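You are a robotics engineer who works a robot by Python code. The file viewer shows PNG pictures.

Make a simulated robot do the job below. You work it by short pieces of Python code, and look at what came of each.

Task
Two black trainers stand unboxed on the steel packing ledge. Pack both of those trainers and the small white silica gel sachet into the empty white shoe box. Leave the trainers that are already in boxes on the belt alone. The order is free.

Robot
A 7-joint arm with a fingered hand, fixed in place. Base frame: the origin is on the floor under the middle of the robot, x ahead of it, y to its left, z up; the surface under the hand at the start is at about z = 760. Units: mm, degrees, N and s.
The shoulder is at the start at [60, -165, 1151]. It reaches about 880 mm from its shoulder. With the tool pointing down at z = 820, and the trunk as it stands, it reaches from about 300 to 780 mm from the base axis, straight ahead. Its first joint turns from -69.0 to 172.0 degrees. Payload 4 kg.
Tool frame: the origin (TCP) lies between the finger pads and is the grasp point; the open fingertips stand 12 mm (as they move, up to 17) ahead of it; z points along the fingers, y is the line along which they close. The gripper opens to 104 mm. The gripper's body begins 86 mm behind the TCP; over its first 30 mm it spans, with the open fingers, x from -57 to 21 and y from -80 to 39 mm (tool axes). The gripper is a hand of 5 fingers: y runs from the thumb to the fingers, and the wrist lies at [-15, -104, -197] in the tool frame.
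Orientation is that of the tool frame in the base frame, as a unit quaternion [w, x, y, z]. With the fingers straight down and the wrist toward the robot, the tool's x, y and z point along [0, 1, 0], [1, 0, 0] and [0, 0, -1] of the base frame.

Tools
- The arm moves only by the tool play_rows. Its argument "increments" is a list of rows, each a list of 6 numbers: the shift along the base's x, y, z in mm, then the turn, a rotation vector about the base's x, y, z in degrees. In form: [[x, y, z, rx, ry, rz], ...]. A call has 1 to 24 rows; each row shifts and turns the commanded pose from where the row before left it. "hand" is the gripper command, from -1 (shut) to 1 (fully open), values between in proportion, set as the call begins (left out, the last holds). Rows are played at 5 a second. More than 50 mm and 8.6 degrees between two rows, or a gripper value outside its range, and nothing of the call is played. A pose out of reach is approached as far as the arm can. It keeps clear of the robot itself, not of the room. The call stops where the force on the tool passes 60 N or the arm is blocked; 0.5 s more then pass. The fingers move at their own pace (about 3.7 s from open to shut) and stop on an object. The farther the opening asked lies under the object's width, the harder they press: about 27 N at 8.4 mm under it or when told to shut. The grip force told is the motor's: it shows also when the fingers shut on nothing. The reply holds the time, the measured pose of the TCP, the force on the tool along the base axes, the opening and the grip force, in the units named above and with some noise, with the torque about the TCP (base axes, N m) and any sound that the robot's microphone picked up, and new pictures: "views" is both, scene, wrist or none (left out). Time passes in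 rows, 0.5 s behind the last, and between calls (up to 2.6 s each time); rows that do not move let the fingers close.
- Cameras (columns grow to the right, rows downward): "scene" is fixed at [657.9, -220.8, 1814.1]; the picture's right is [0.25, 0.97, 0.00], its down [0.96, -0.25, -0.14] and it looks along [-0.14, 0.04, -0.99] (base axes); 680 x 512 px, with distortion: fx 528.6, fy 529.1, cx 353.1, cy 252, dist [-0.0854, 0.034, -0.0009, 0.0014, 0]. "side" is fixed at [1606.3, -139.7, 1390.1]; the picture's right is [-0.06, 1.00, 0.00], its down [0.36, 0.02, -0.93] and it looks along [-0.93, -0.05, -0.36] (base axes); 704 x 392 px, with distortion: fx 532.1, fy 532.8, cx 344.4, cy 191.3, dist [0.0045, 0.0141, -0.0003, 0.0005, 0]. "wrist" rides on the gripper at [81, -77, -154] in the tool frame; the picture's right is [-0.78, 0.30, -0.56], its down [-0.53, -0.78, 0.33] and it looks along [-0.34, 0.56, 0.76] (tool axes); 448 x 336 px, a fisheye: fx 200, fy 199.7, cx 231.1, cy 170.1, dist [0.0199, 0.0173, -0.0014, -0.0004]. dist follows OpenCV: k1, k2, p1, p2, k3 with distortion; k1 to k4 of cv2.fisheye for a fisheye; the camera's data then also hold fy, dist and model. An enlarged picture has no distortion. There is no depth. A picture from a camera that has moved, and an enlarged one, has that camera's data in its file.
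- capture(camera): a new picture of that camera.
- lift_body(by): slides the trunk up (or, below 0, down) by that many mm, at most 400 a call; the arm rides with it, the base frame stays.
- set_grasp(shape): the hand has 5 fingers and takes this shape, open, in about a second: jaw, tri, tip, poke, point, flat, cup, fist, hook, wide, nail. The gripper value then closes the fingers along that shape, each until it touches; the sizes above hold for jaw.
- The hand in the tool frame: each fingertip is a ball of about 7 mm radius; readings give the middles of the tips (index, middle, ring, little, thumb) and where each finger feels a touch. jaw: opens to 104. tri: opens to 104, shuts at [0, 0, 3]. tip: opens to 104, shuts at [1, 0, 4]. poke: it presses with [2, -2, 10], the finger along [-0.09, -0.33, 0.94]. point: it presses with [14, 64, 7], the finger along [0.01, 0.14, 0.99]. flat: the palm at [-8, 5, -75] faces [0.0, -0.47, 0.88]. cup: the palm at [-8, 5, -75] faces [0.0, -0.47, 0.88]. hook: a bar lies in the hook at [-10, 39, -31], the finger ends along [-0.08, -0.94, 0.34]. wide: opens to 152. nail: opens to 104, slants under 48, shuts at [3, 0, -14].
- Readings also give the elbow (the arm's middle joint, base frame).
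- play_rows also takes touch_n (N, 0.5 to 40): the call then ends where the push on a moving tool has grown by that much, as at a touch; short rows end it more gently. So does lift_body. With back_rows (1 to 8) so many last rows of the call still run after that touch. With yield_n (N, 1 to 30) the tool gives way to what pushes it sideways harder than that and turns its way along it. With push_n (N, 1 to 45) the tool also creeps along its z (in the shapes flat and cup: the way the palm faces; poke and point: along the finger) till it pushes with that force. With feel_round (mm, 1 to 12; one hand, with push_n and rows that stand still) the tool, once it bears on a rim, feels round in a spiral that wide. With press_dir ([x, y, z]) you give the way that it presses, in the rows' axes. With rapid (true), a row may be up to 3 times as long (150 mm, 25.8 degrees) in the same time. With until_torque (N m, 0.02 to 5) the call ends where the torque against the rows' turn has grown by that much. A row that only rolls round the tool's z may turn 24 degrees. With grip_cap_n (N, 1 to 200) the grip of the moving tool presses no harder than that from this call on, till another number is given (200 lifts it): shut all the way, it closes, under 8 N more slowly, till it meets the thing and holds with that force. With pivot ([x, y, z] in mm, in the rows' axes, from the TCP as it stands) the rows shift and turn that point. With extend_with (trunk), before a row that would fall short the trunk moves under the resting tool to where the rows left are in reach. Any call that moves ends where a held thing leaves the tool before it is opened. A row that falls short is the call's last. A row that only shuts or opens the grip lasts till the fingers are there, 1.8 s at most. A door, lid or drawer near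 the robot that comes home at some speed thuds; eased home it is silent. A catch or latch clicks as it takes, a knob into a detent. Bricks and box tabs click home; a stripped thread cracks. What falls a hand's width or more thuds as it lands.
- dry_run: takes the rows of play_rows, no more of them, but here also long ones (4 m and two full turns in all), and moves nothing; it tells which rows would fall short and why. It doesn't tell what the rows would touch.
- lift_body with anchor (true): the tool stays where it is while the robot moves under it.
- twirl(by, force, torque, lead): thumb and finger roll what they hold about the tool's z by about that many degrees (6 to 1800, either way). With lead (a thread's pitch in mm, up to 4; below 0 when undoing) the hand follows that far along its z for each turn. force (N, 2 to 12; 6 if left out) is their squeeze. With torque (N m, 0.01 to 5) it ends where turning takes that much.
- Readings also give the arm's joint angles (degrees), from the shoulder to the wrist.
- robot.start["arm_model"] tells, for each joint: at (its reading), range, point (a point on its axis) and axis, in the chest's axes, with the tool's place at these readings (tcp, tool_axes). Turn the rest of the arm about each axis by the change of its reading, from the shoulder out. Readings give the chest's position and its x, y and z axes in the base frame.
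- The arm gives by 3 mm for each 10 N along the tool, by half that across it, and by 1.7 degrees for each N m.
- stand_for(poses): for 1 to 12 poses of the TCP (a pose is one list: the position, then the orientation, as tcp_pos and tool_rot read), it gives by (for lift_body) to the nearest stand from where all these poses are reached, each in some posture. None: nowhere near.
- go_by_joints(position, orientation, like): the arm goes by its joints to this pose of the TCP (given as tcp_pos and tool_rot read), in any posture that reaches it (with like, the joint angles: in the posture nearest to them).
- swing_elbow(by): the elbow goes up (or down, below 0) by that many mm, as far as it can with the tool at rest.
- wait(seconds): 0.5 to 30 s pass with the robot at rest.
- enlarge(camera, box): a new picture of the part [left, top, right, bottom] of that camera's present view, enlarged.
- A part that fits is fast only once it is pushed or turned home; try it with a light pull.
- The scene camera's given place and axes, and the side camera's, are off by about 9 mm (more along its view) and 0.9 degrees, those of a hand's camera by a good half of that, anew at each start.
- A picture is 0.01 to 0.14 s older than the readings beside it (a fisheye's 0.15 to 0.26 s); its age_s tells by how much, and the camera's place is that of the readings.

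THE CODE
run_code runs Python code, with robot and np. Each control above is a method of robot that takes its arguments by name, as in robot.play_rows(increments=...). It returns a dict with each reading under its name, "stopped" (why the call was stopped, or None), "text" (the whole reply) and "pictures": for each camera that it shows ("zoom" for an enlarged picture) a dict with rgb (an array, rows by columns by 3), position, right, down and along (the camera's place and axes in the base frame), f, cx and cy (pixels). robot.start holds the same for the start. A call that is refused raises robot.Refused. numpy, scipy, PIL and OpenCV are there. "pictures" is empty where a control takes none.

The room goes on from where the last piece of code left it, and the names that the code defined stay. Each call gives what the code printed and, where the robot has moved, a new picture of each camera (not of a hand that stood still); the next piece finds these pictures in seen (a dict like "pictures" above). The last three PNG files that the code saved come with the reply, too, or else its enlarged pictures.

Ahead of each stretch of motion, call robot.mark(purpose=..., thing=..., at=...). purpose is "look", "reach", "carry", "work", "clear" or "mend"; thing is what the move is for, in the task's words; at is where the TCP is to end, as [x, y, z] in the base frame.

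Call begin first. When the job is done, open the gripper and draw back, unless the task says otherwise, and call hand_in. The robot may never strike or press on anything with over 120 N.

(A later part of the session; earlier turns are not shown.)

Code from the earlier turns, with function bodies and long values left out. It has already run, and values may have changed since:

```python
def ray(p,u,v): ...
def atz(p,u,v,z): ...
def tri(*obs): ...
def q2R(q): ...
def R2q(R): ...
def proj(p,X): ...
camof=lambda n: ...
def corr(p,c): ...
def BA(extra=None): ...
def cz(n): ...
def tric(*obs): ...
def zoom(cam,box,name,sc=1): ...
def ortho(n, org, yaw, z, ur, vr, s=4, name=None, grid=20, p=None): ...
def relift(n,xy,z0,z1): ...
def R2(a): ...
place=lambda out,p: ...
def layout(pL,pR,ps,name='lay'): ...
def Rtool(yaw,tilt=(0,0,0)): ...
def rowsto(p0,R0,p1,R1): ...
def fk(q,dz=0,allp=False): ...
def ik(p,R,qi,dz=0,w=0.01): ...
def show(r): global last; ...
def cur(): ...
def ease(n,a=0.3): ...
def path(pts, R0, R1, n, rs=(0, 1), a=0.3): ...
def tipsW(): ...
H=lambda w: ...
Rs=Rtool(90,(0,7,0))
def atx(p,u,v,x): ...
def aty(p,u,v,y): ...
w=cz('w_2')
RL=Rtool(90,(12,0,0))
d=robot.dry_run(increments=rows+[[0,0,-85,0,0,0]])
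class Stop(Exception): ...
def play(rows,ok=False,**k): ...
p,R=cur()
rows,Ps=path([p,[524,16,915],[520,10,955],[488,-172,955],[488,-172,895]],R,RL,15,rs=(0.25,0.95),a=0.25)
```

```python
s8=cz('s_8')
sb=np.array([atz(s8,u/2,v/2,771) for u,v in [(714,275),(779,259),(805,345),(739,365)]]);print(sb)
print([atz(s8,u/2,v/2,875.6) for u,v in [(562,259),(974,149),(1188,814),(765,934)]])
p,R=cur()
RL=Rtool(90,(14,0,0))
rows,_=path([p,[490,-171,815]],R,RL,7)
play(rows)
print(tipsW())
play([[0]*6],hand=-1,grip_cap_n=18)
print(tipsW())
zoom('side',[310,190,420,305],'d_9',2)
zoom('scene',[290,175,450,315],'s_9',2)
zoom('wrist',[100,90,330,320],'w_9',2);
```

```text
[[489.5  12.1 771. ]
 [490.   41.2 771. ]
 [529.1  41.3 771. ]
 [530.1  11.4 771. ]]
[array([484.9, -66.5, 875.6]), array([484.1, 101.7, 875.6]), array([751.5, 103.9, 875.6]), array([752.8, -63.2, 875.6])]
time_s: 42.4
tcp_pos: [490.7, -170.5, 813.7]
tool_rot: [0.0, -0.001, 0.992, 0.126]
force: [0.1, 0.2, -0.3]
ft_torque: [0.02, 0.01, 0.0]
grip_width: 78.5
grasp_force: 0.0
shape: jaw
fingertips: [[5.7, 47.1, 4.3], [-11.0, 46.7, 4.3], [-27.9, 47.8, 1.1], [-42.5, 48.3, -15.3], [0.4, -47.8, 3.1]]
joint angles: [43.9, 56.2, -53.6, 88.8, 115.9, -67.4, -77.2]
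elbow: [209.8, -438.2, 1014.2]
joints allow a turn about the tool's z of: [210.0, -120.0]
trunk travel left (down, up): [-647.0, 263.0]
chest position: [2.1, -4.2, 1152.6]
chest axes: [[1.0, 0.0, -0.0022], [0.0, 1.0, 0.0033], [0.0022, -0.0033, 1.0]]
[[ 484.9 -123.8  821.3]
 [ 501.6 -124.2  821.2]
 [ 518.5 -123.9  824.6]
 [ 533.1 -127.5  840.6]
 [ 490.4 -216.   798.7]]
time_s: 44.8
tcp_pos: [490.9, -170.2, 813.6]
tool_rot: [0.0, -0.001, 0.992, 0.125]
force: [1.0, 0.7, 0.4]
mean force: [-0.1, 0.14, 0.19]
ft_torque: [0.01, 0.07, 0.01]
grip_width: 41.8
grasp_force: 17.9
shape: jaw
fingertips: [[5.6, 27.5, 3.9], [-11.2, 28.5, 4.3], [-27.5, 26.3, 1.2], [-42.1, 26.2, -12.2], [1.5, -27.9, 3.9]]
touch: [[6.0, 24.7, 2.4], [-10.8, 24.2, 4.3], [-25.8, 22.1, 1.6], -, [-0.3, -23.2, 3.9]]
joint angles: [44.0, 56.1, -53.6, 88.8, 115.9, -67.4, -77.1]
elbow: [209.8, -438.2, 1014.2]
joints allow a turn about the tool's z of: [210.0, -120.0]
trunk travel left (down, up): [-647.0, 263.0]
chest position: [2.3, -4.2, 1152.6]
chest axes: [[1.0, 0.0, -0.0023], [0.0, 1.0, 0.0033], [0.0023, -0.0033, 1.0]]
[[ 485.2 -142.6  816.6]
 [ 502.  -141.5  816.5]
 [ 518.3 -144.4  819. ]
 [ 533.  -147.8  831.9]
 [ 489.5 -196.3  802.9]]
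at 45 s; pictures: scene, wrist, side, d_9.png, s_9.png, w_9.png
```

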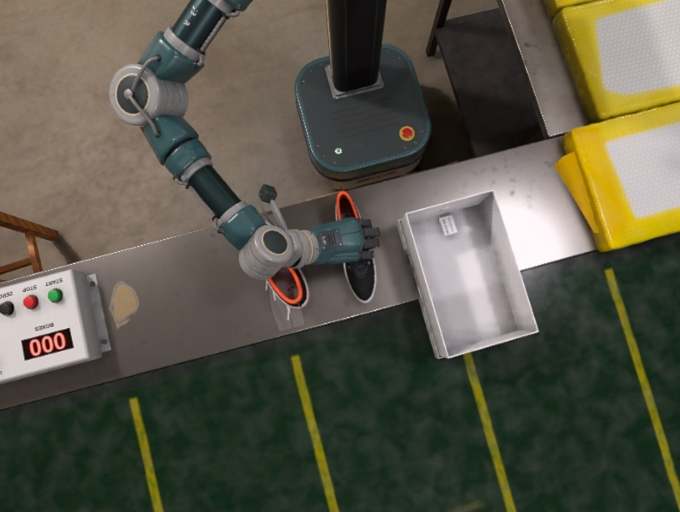

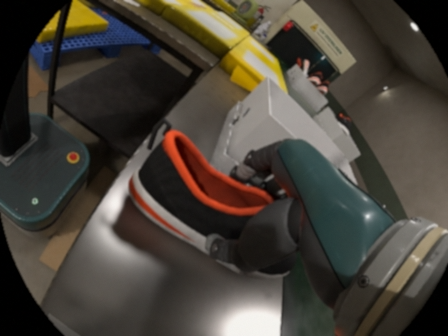

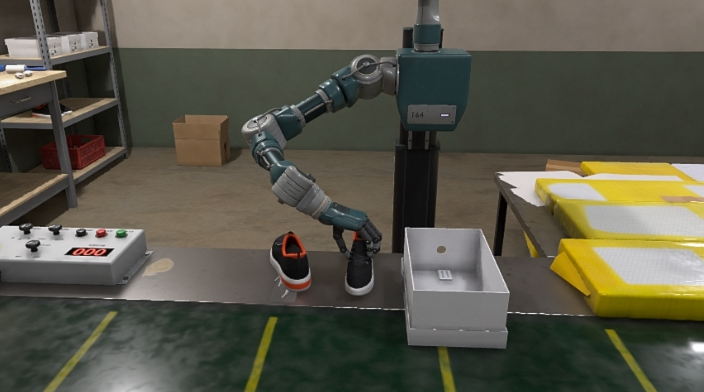

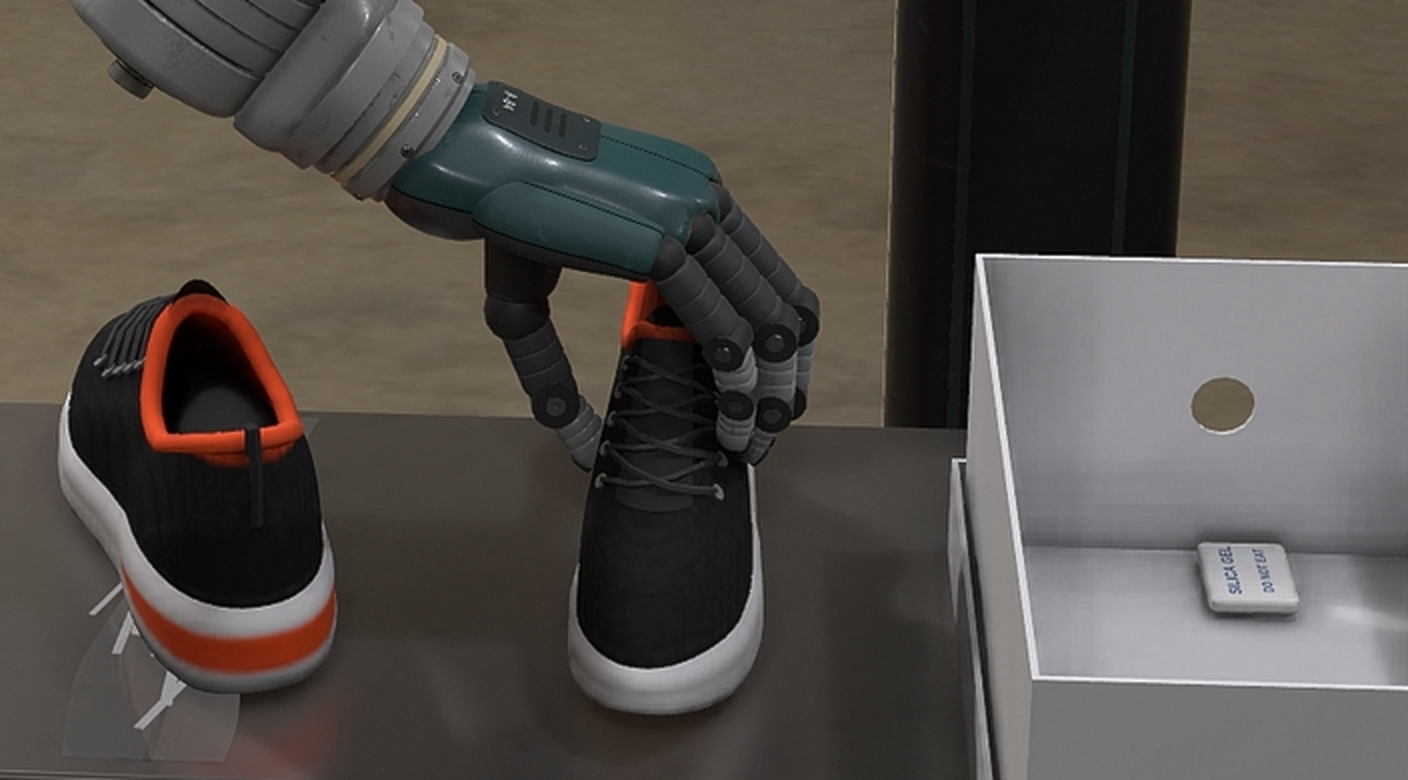

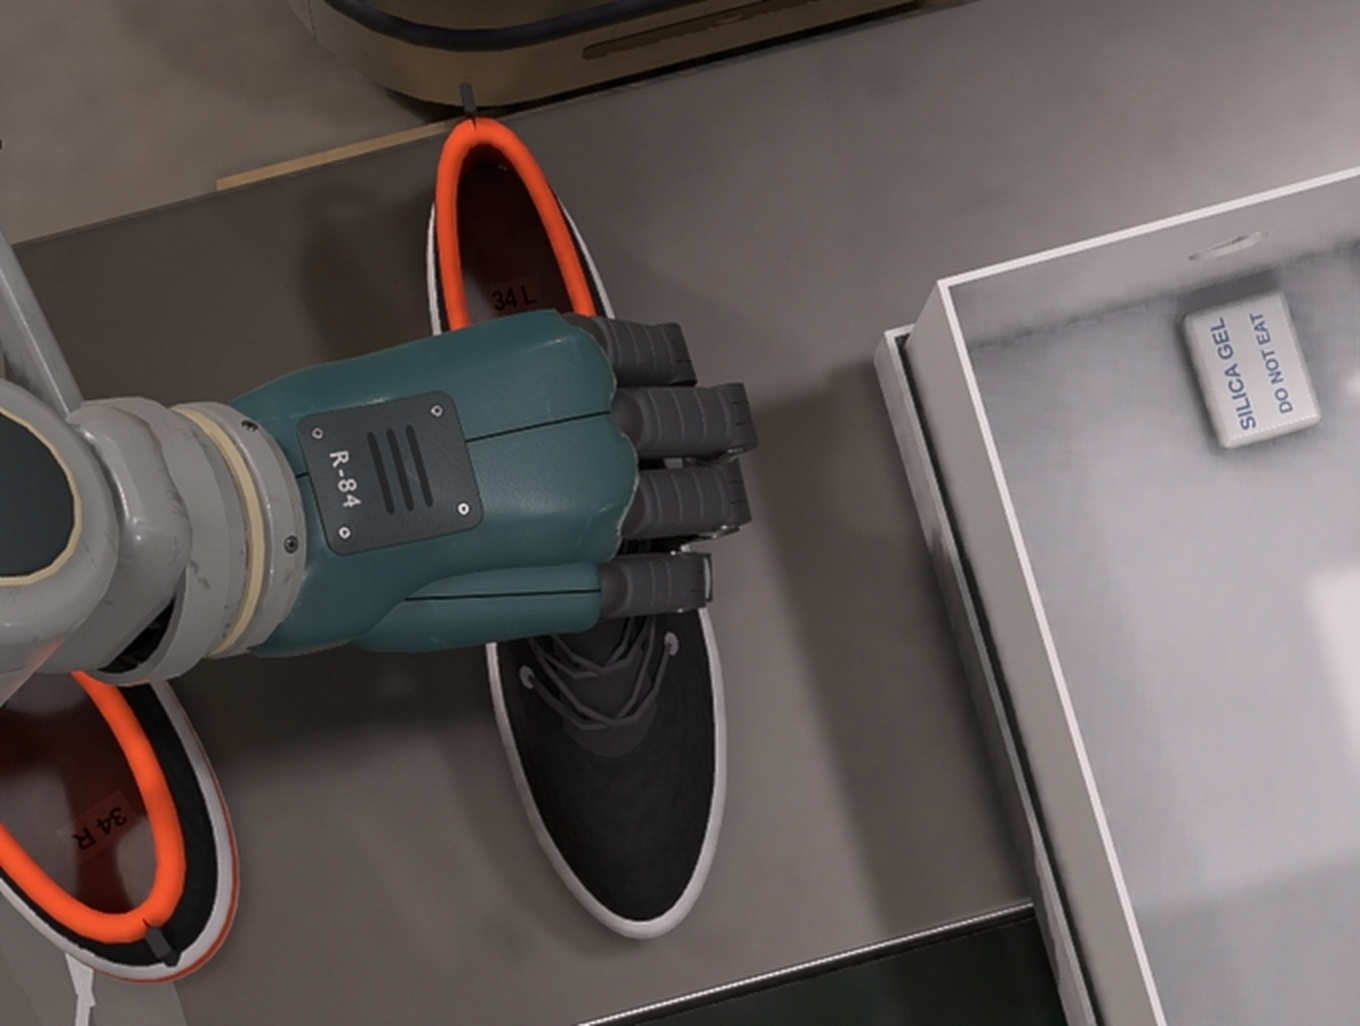

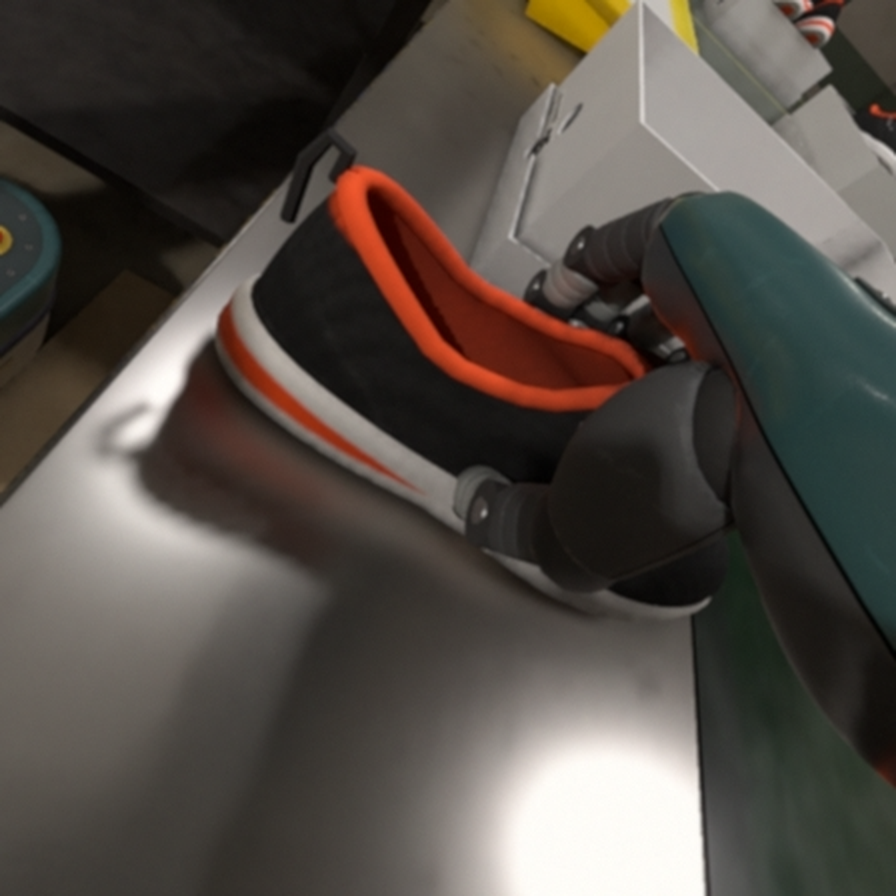

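```python
p,R=cur()
p8=np.array([486.6,-173.7,897.5]);R8=q2R([0.001,0.003,0.995,0.103])
f80=np.array([(atx(cz('d_8'),u/2,v/2,498)-p8)@R8 for u,v in [(842,218),(845,287),(829,330)]])
t80=np.array([(atx(cz('d_8'),u/2,v/2,484)-p8)@R8 for u,v in [(550,165),(543,215),(554,300),(569,345)]])
f42=np.array([(atx(cz('d_9'),u/2,v/2,502)-p)@R for u,v in [(820,322),(807,402),(770,450)]])
t42=np.array([(atx(cz('d_9'),u/2,v/2,488)-p)@R for u,v in [(485,250),(484,312),(532,405),(572,462)]])
print(f80,f42,t80,t42,sep='\n')
for tilt in (14,18,22,25):
    Rt=Rtool(90,(tilt,0,0))
    print(tilt,[(w,((f42+(f80-f42)*(w-42)/36.5)@Rt.T)[:,1]) for w in (42,60,70,78)])
for tilt in (5,0,-5,-10,-15):
    Rt=Rtool(90,(tilt,0,0))
    print(tilt,[(w,((t42+(t80-t42)*(w-42)/36.5)@Rt.T)[:,1]) for w in (42,60,70)])
print(tric(('s_9',527/2,678/2),('d_9',600/2,482/2)),tric(('s_9',671/2,643/2),('d_9',719/2,492/2)))
s9=cz('s_9');print(atz(s9,466/2,88/2,860),atz(s9,643/2,939/2,785))
```

```text
[[-11.1  68.1 -36.2]
 [-11.   63.7  -5.7]
 [-11.1  53.7  12.3]]
[[-11.2  59.2 -30.9]
 [-11.2  48.3  -2.9]
 [-11.2  31.9  12. ]]
[[  2.1 -47.5 -76.5]
 [  2.1 -55.3 -55.2]
 [  2.2 -59.  -16.5]
 [  2.3 -57.2   5.1]]
[[  3.  -45.9 -75.8]
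 [  3.  -52.2 -53.5]
 [  3.  -45.2 -15.8]
 [  3.  -37.3   8.6]]
14 [(42, array([50. , 46.1, 33.9])), (60, array([53.6, 53.2, 44.3])), (70, array([55.6, 57.1, 50.1])), (78, array([57.2, 60.3, 54.8]))]
18 [(42, array([46.8, 45. , 34.1])), (60, array([50.1, 51.8, 44.3])), (70, array([52. , 55.6, 50. ])), (78, array([53.4, 58.7, 54.6]))]
22 [(42, array([43.3, 43.7, 34.1])), (60, array([46.4, 50.2, 44.1])), (70, array([48.1, 53.9, 49.7])), (78, array([49.5, 56.8, 54.1]))]
25 [(42, array([40.6, 42.5, 34. ])), (60, array([43.5, 48.9, 43.8])), (70, array([45. , 52.4, 49.2])), (78, array([46.3, 55.2, 53.6]))]
5 [(42, array([-52.4, -56.7, -46.4, -36.4])), (60, array([-53.2, -58.2, -53.2, -46.3])), (70, array([-53.6, -59.1, -57. , -51.9]))]
0 [(42, array([-45.9, -52.2, -45.2, -37.3])), (60, array([-46.7, -53.7, -52. , -47.1])), (70, array([-47.2, -54.5, -55.8, -52.6]))]
-5 [(42, array([-39.1, -47.4, -43.7, -37.9])), (60, array([-39.9, -48.8, -50.4, -47.5])), (70, array([-40.3, -49.6, -54.2, -52.9]))]
-10 [(42, array([-32.1, -42.1, -41.8, -38.2])), (60, array([-32.8, -43.5, -48.4, -47.6])), (70, array([-33.2, -44.2, -52.1, -52.8]))]
-15 [(42, array([-24.7, -36.6, -39.6, -38.2])), (60, array([-25.4, -37.8, -46.1, -47.3])), (70, array([-25.8, -38.5, -49.7, -52.3]))]
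(array([ 547.4, -191.7,  820.5]), array([0.1, 0.1])) (array([ 547.9, -152.8,  818.2]), array([0.1, 0.1]))
[ 400.6 -168.8  860. ] [ 619.4 -178.7  785. ]
at 45 s; pictures: none, as the robot has not moved
```

```python
robot.mark(purpose='carry',thing='left black trainer',at=[620,52,820])
p,R=cur()
RLb=Rtool(90,(21,0,0))
rows,Ps=path([p,[491,-172,975],[600,25,985],[616,50,975],[616,50,945]],R,RLb,17,rs=(0.2,0.9),a=0.3)
print(Ps)
d=robot.dry_run(increments=rows+[[4,2,-127,0,0,0]]);print(d['text'])
assert d['text'].startswith('every')
play(rows)
zoom('side',[370,140,530,310],'d_10',2)
zoom('scene',[390,175,570,375],'s_10',2)
zoom('wrist',[100,90,330,320],'w_10',2);
```

```text
[[ 490.9 -170.2  813.6]
 [ 490.9 -170.2  818.1]
 [ 491.1 -170.1  831.3]
 [ 491.8 -169.1  851.9]
 [ 493.6 -166.   877.7]
 [ 497.3 -159.7  905.8]
 [ 503.5 -148.8  932.5]
 [ 512.8 -132.4  955.2]
 [ 524.9 -110.6  970.9]
 [ 538.7  -85.8  978.7]
 [ 553.   -59.9  980.7]
 [ 567.4  -34.1  981.7]
 [ 581.8   -8.3  982.4]
 [ 596.    17.1  982.3]
 [ 609.1   39.2  979.2]
 [ 615.1   48.5  962.6]
 [ 616.    49.9  949.5]
 [ 616.    50.   945. ]]
every row is in reach
fingertips at the last pose, as now bent (base frame): [[614.0, 80.0, 824.0], [631.0, 81.0, 825.0], [647.0, 77.0, 828.0], [662.0, 72.0, 838.0], [619.0, 27.0, 805.0]]
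time_s: 48.4
tcp_pos: [616.7, 51.1, 944.1]
tool_rot: [0.0, -0.001, 0.984, 0.18]
force: [-0.3, 0.1, -1.3]
ft_torque: [-0.02, 0.01, 0.02]
grip_width: 31.9
grasp_force: 17.9
shape: jaw
fingertips: [[5.6, 23.2, 3.8], [-11.0, 24.0, 4.3], [-27.3, 22.5, -0.8], [-42.7, 21.3, -12.1], [-0.5, -24.0, 2.4]]
touch: [[5.6, 18.0, 3.3], [-10.8, 18.0, 3.7], [-27.1, 16.7, 0.0], -, [-0.1, -18.7, 4.0]]
joint angles: [67.7, 23.0, -58.1, 66.8, 109.8, -68.3, -59.9]
elbow: [359.9, -283.9, 1041.7]
joints allow a turn about the tool's z of: [220.0, -50.0]
trunk travel left (down, up): [-647.0, 263.0]
chest position: [3.9, -2.6, 1151.0]
chest axes: [[1.0, -0.0001, -0.0036], [0.0001, 1.0, 0.0018], [0.0036, -0.0018, 1.0]]
at 48 s; pictures: scene, wrist, side, d_10.png, s_10.png, w_10.png
```

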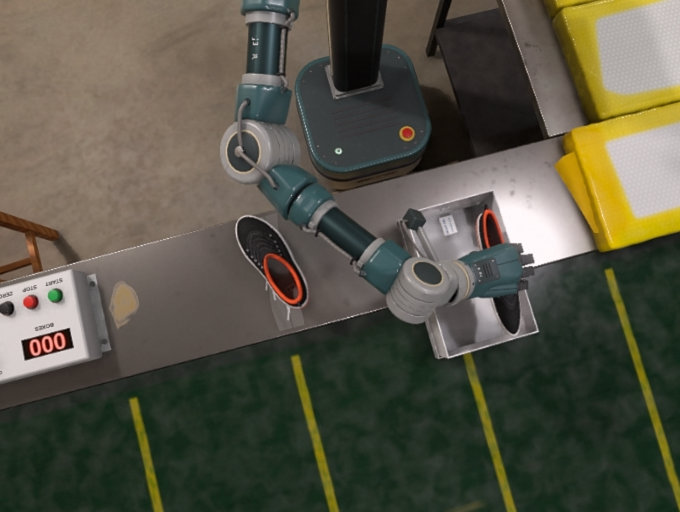

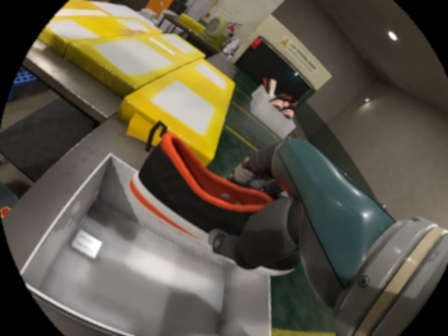

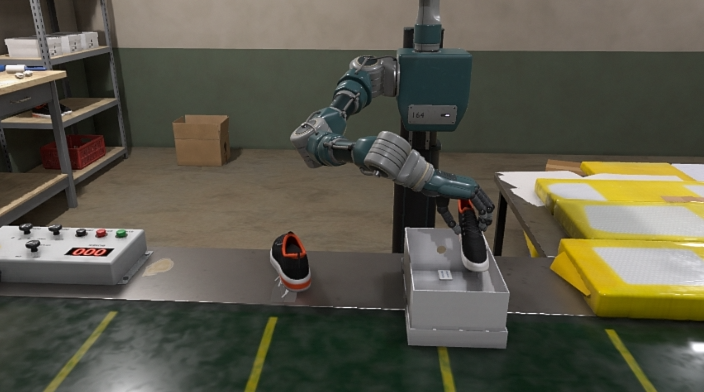

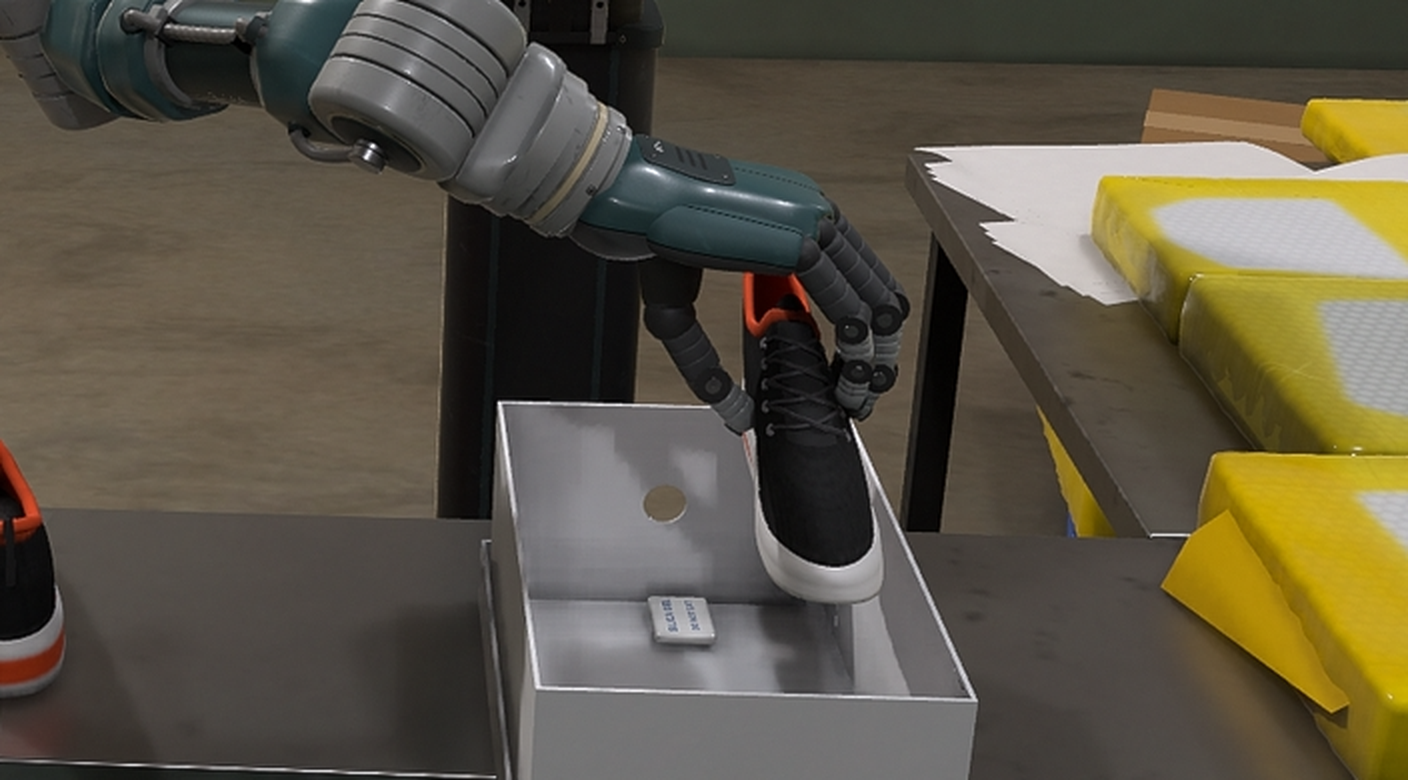

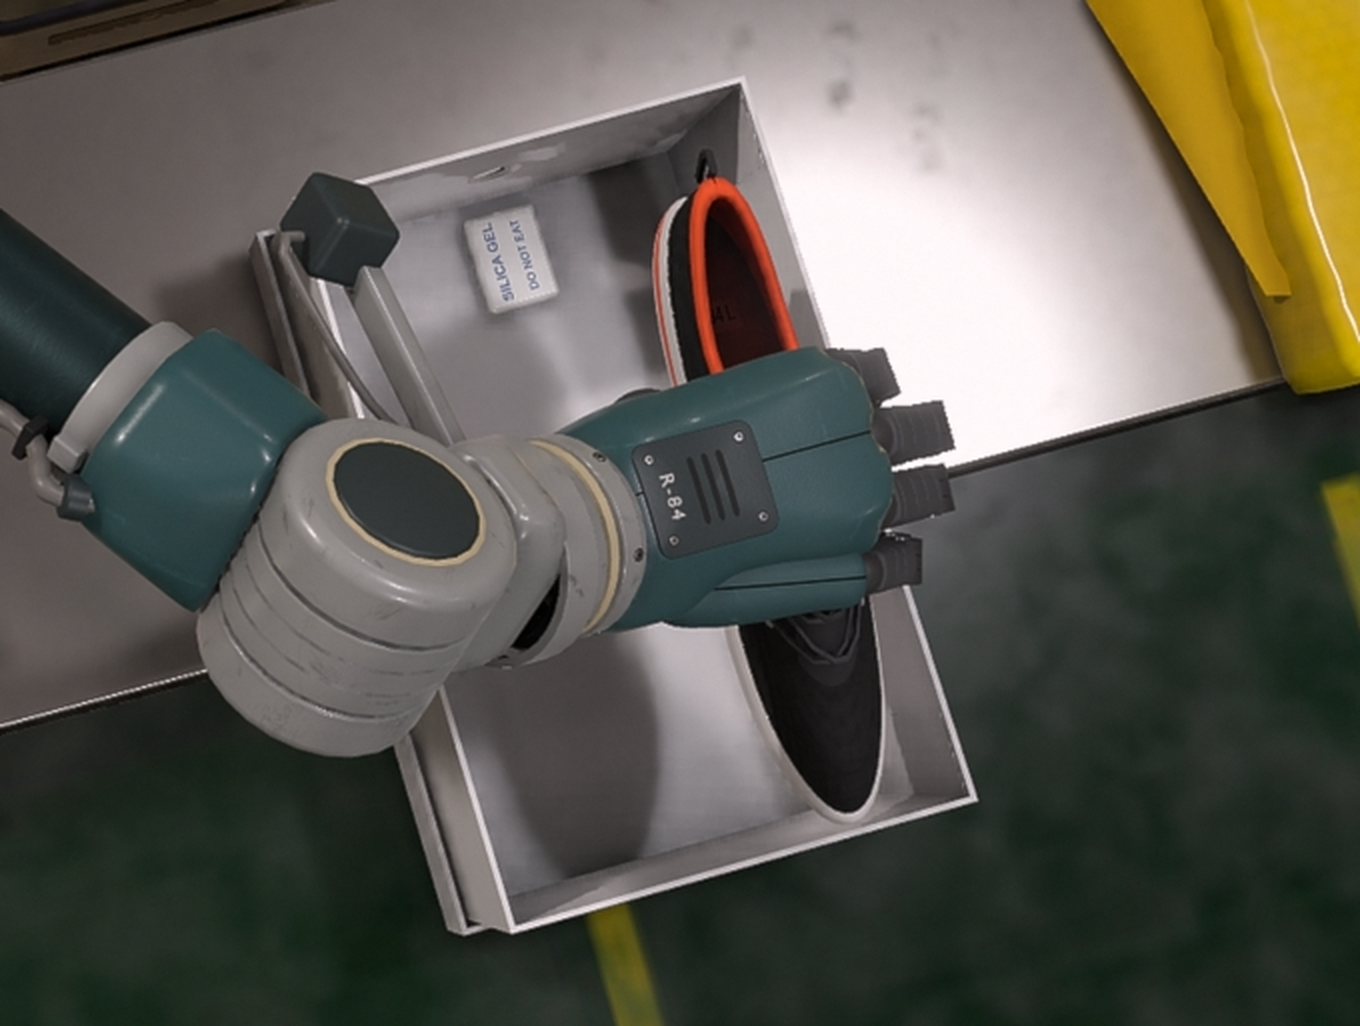

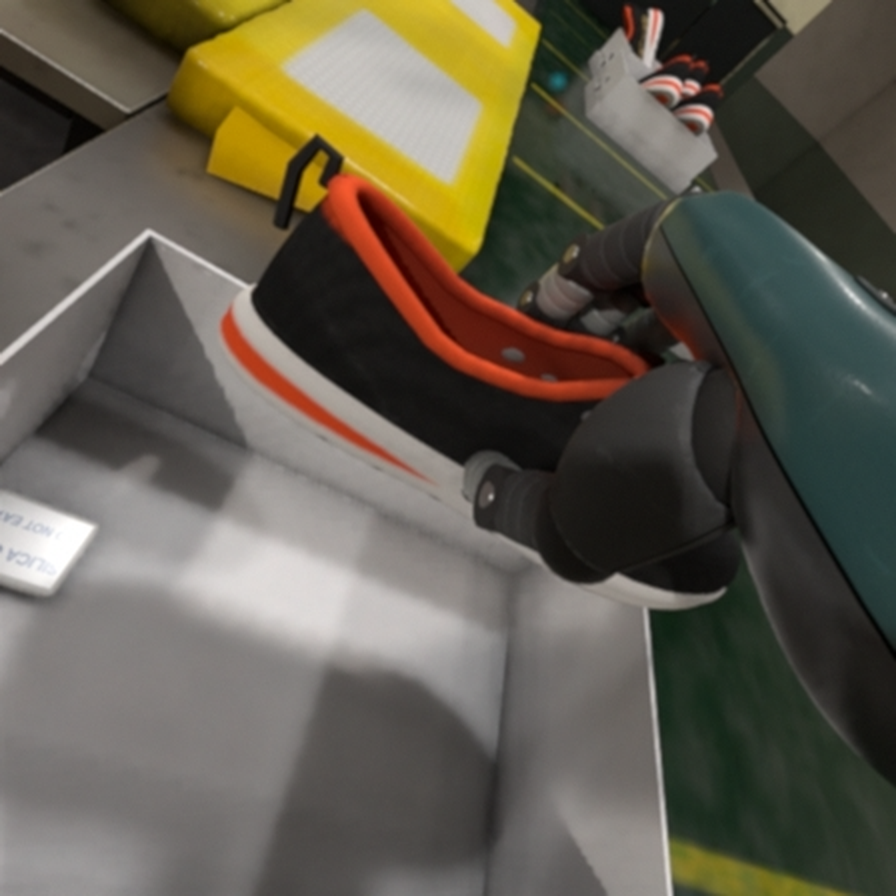

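```python
d=cz('d_10');s_=cz('s_10');w=cz('w_10')
print('tab',tric(('s_10',706/2,153/2),('w_10',317/2,140/2)))
print('tab before',tric(('s_9',466/2,88/2),('w_9',332/2,135/2)))
print('toe',tric(('s_10',851/2,813/2),('d_10',833/2,567/2)),tric(('s_9',641/2,920/2),('d_9',657/2,669/2)))
print('toe tip',atz(s_,851/2,823/2,915))
print('wrist',[atx(d,u/2,v/2,640) for u,v in [(560,238),(525,222),(445,190),(400,176)]])
print('fingers',[atx(d,u/2,v/2,628) for u,v in [(910,305),(899,370)]])
print('sole',[atx(d,u/2,v/2,690) for u,v in [(755,520),(884,570)]])
print('rim',atz(w,149/2,233/2,875.6))
```

```text
tab (array([524.7,  45. , 990.3]), array([0.6, 0.6]))
tab before (array([ 402. , -168.9,  861.6]), array([0.9, 0.9]))
toe (array([741.1,  46.4, 926.1]), array([0., 0.])) (array([ 614.4, -174.5,  791.1]), array([3.6, 3.6]))
toe tip [745.3  48.7 915. ]
wrist [array([ 640. ,  -56.1, 1022.5]), array([ 640. ,  -70.8, 1029.4]), array([ 640. , -104.3, 1042.9]), array([ 640. , -123. , 1048.7])]
fingers [array([628. ,  93. , 990.6]), array([628. ,  91.3, 960.6])]
sole [array([690. ,  24.5, 919.5]), array([690. ,  78.7, 897.9])]
rim [485.9  98.8 875.6]
at 48 s; pictures: none, as the robot has not moved
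```

```python
p,R=cur()
rows,_=path([p,[615.5,50.5,860],[618.5,51,830]],R,R,9)
play(rows,hand=-1,grip_cap_n=10)
p,R=cur()
dx=np.clip(619.5-p[0],-2,2)
play([[dx,0,-5,0,0,0],[0,0,-4,0,0,0],[0,0,-2,0,0,0],[0,0,-2,0,0,0]],ok=True,touch_n=2.5)
zoom('side',[370,180,530,350],'d_11',2)
zoom('scene',[390,175,570,375],'s_11',2)
zoom('wrist',[100,90,330,320],'w_11',2);
```

```text
time_s: 50.7
tcp_pos: [618.1, 51.2, 830.0]
tool_rot: [0.0, -0.001, 0.984, 0.18]
force: [0.3, -0.3, -2.3]
ft_torque: [0.0, -0.01, 0.02]
grip_width: 34.2
grasp_force: 10.2
shape: jaw
fingertips: [[6.1, 23.9, 4.1], [-11.0, 24.0, 4.3], [-27.0, 23.4, -0.4], [-42.7, 21.3, -12.1], [1.2, -26.2, 3.1]]
touch: [[6.2, 19.1, 3.8], [-10.7, 18.7, 4.3], [-27.4, 16.6, 0.7], -, [-0.3, -21.1, 3.8]]
joint angles: [59.2, 19.3, -58.6, 57.6, 109.0, -64.8, -73.1]
elbow: [346.1, -261.7, 991.4]
joints allow a turn about the tool's z of: [210.0, -40.0]
trunk travel left (down, up): [-647.0, 263.0]
chest position: [3.8, -2.5, 1151.0]
chest axes: [[1.0, 0.0, -0.0035], [0.0, 1.0, 0.0017], [0.0035, -0.0017, 1.0]]
time_s: 52.4
tcp_pos: [621.3, 49.7, 820.0]
tool_rot: [0.0, -0.001, 0.984, 0.181]
force: [-0.3, -0.1, -0.4]
ft_torque: [0.01, 0.05, 0.0]
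grip_width: 35.1
grasp_force: 9.8
shape: jaw
fingertips: [[6.1, 23.9, 4.1], [-11.1, 25.0, 4.5], [-27.3, 23.4, 0.8], [-42.7, 21.3, -12.1], [1.2, -26.2, 3.1]]
touch: [[6.2, 18.3, 2.3], [-11.5, 19.2, 3.4], [-26.8, 18.0, 1.1], -, [-0.2, -21.3, 4.0]]
joint angles: [58.4, 18.5, -58.2, 55.5, 109.0, -64.9, -75.1]
elbow: [347.8, -257.4, 987.7]
joints allow a turn about the tool's z of: [210.0, -30.0]
trunk travel left (down, up): [-647.0, 263.0]
chest position: [3.5, -2.6, 1151.0]
chest axes: [[1.0, 0.0, -0.0032], [0.0, 1.0, 0.0018], [0.0032, -0.0018, 1.0]]
stopped in row 4: the force on the tool changed by as much as was asked; the commanded pose now lies on the row's line, as far along as the tool got
at 52 s; pictures: scene, wrist, side, d_11.png, s_11.png, w_11.png
```

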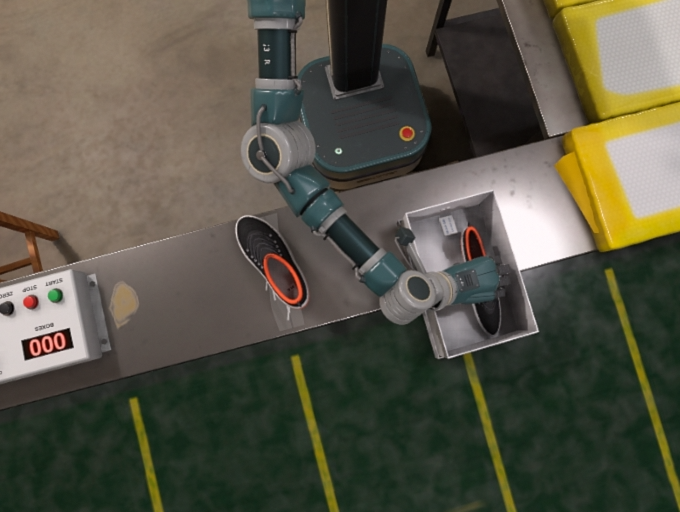

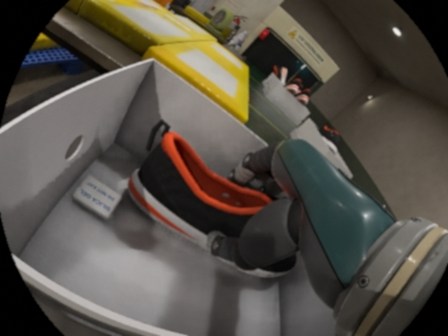

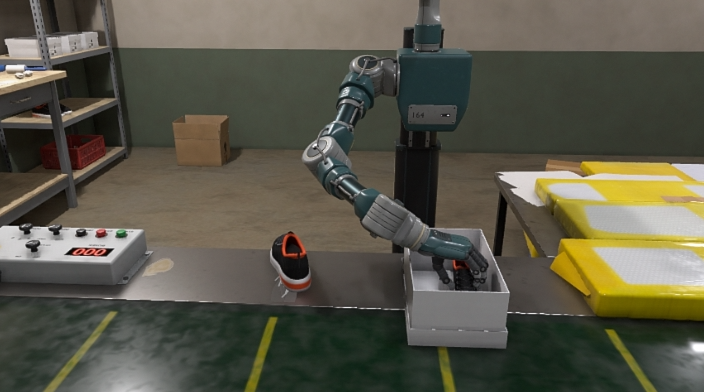

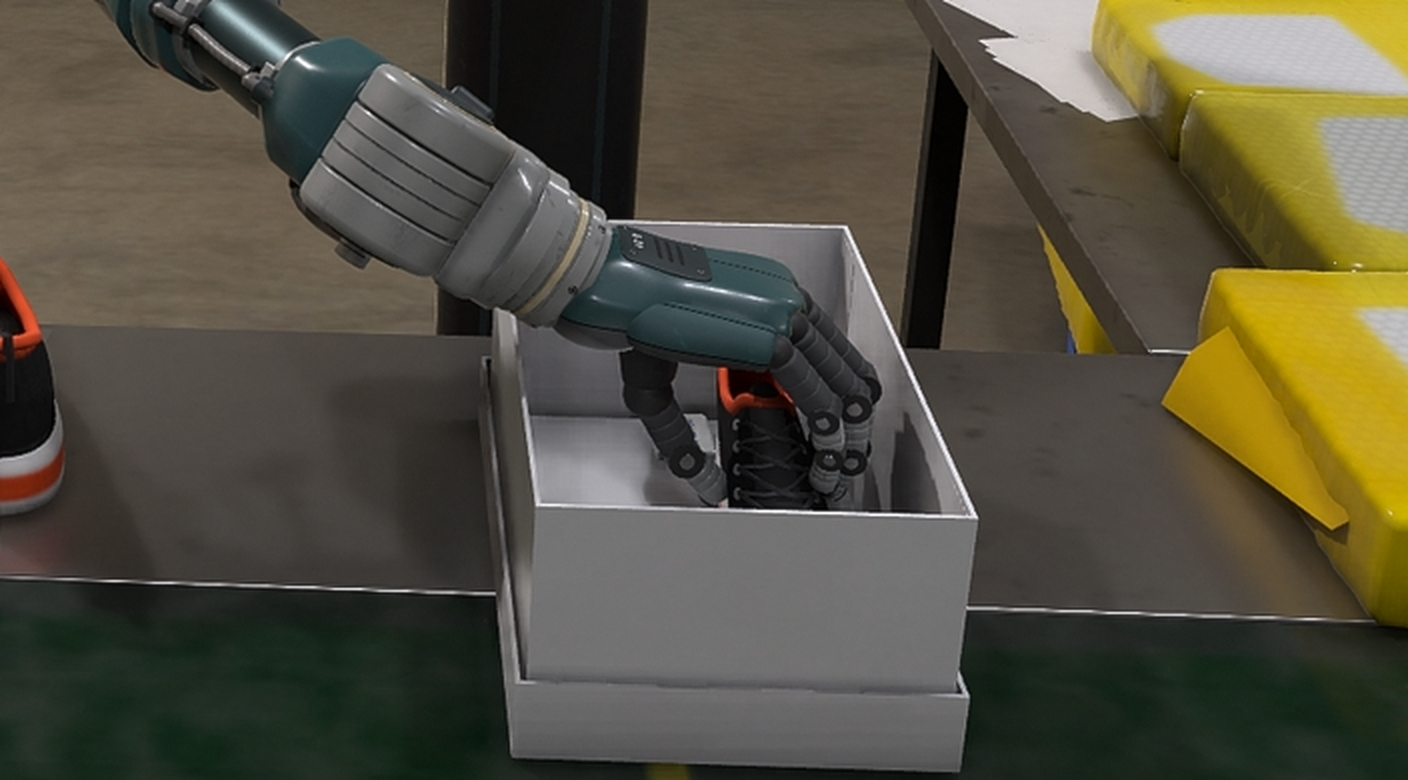

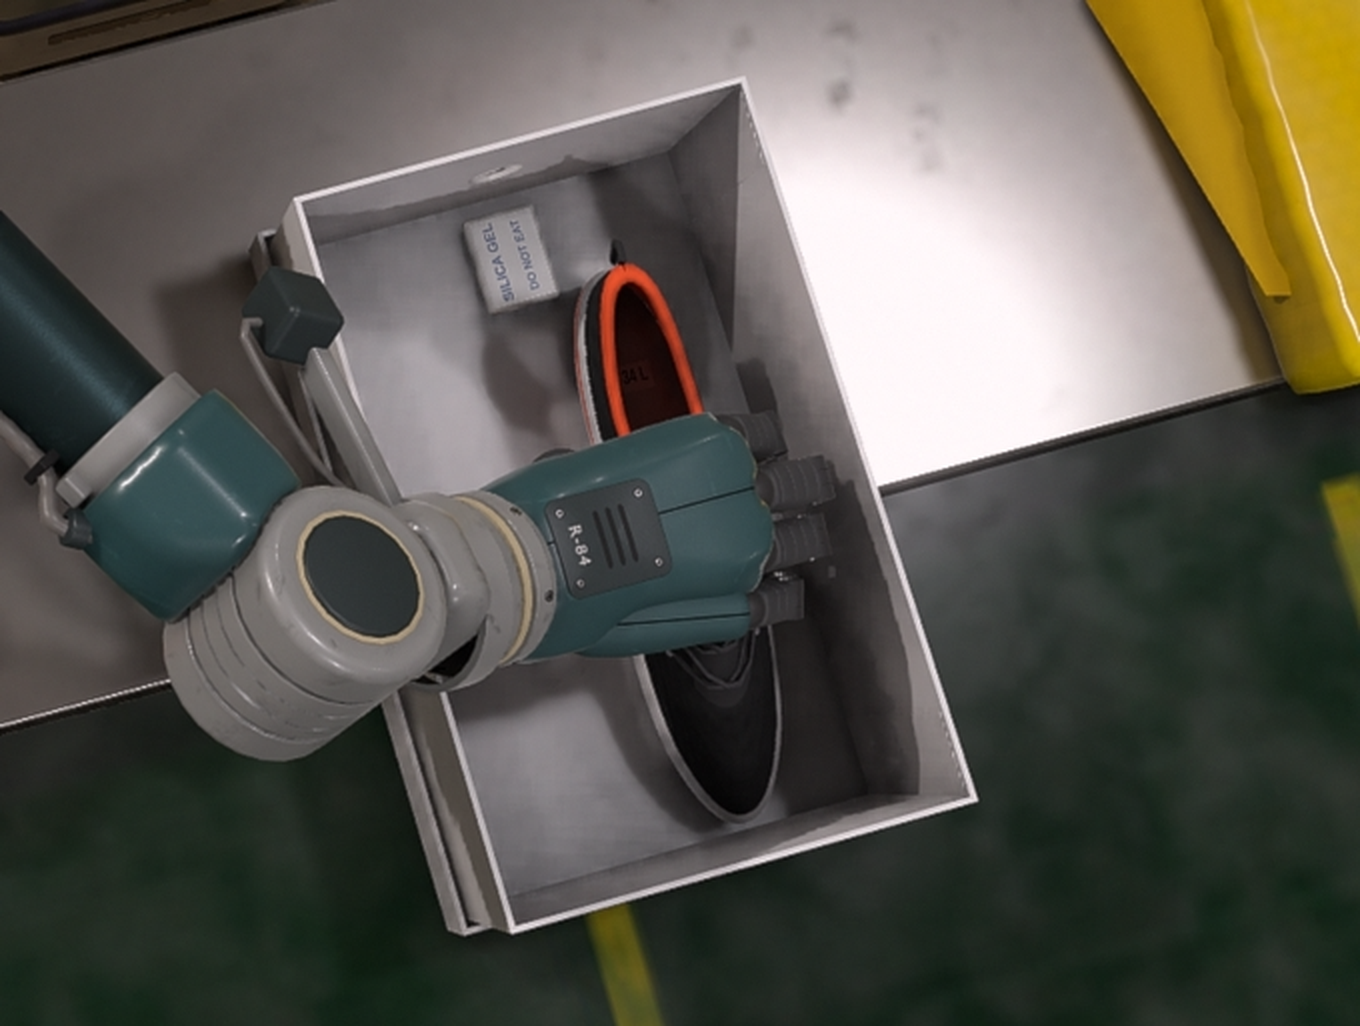

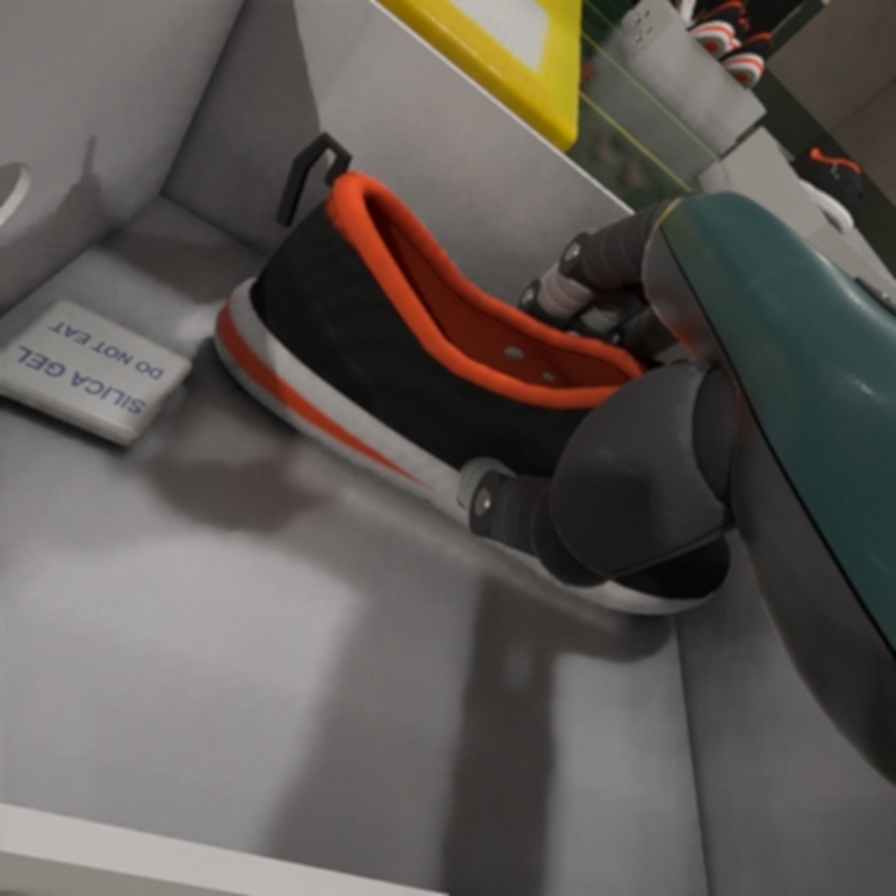

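```python
robot.mark(purpose='clear',thing='left black trainer',at=[620,48,925])
play([[0]*6],hand=H(63))
print(tipsW())
zoom('side',[370,180,530,350],'d_12',2)
zoom('scene',[390,175,570,375],'s_12',2)
zoom('scene',[200,190,360,325],'s_12R',2);
```

```text
time_s: 53.9
tcp_pos: [621.2, 50.1, 819.5]
tool_rot: [0.0, -0.001, 0.984, 0.18]
force: [-0.2, 0.4, -0.2]
mean force: [-0.24, 0.18, 0.28]
ft_torque: [0.0, 0.0, 0.03]
grip_width: 64.4
grasp_force: 0.1
shape: jaw
fingertips: [[5.4, 39.5, 3.5], [-11.6, 38.4, 4.6], [-26.4, 38.7, 1.0], [-43.0, 41.2, -11.7], [0.2, -39.7, 3.7]]
touch: [[6.2, 33.1, 4.0], [-10.6, 58.3, -5.6], -, -, -]
joint angles: [58.4, 18.5, -58.2, 55.6, 108.9, -64.9, -75.1]
elbow: [347.8, -257.4, 987.7]
joints allow a turn about the tool's z of: [210.0, -30.0]
trunk travel left (down, up): [-647.0, 263.0]
chest position: [3.6, -2.5, 1151.0]
chest axes: [[1.0, 0.0001, -0.0033], [-0.0001, 1.0, 0.0017], [0.0033, -0.0017, 1.0]]
[[615.7  88.3 830.2]
 [632.7  87.7 828.8]
 [647.5  86.7 832.3]
 [664.1  84.6 845. ]
 [621.1  14.3 802. ]]
at 54 s; pictures: scene, wrist, side, d_12.png, s_12.png, s_12R.png
```

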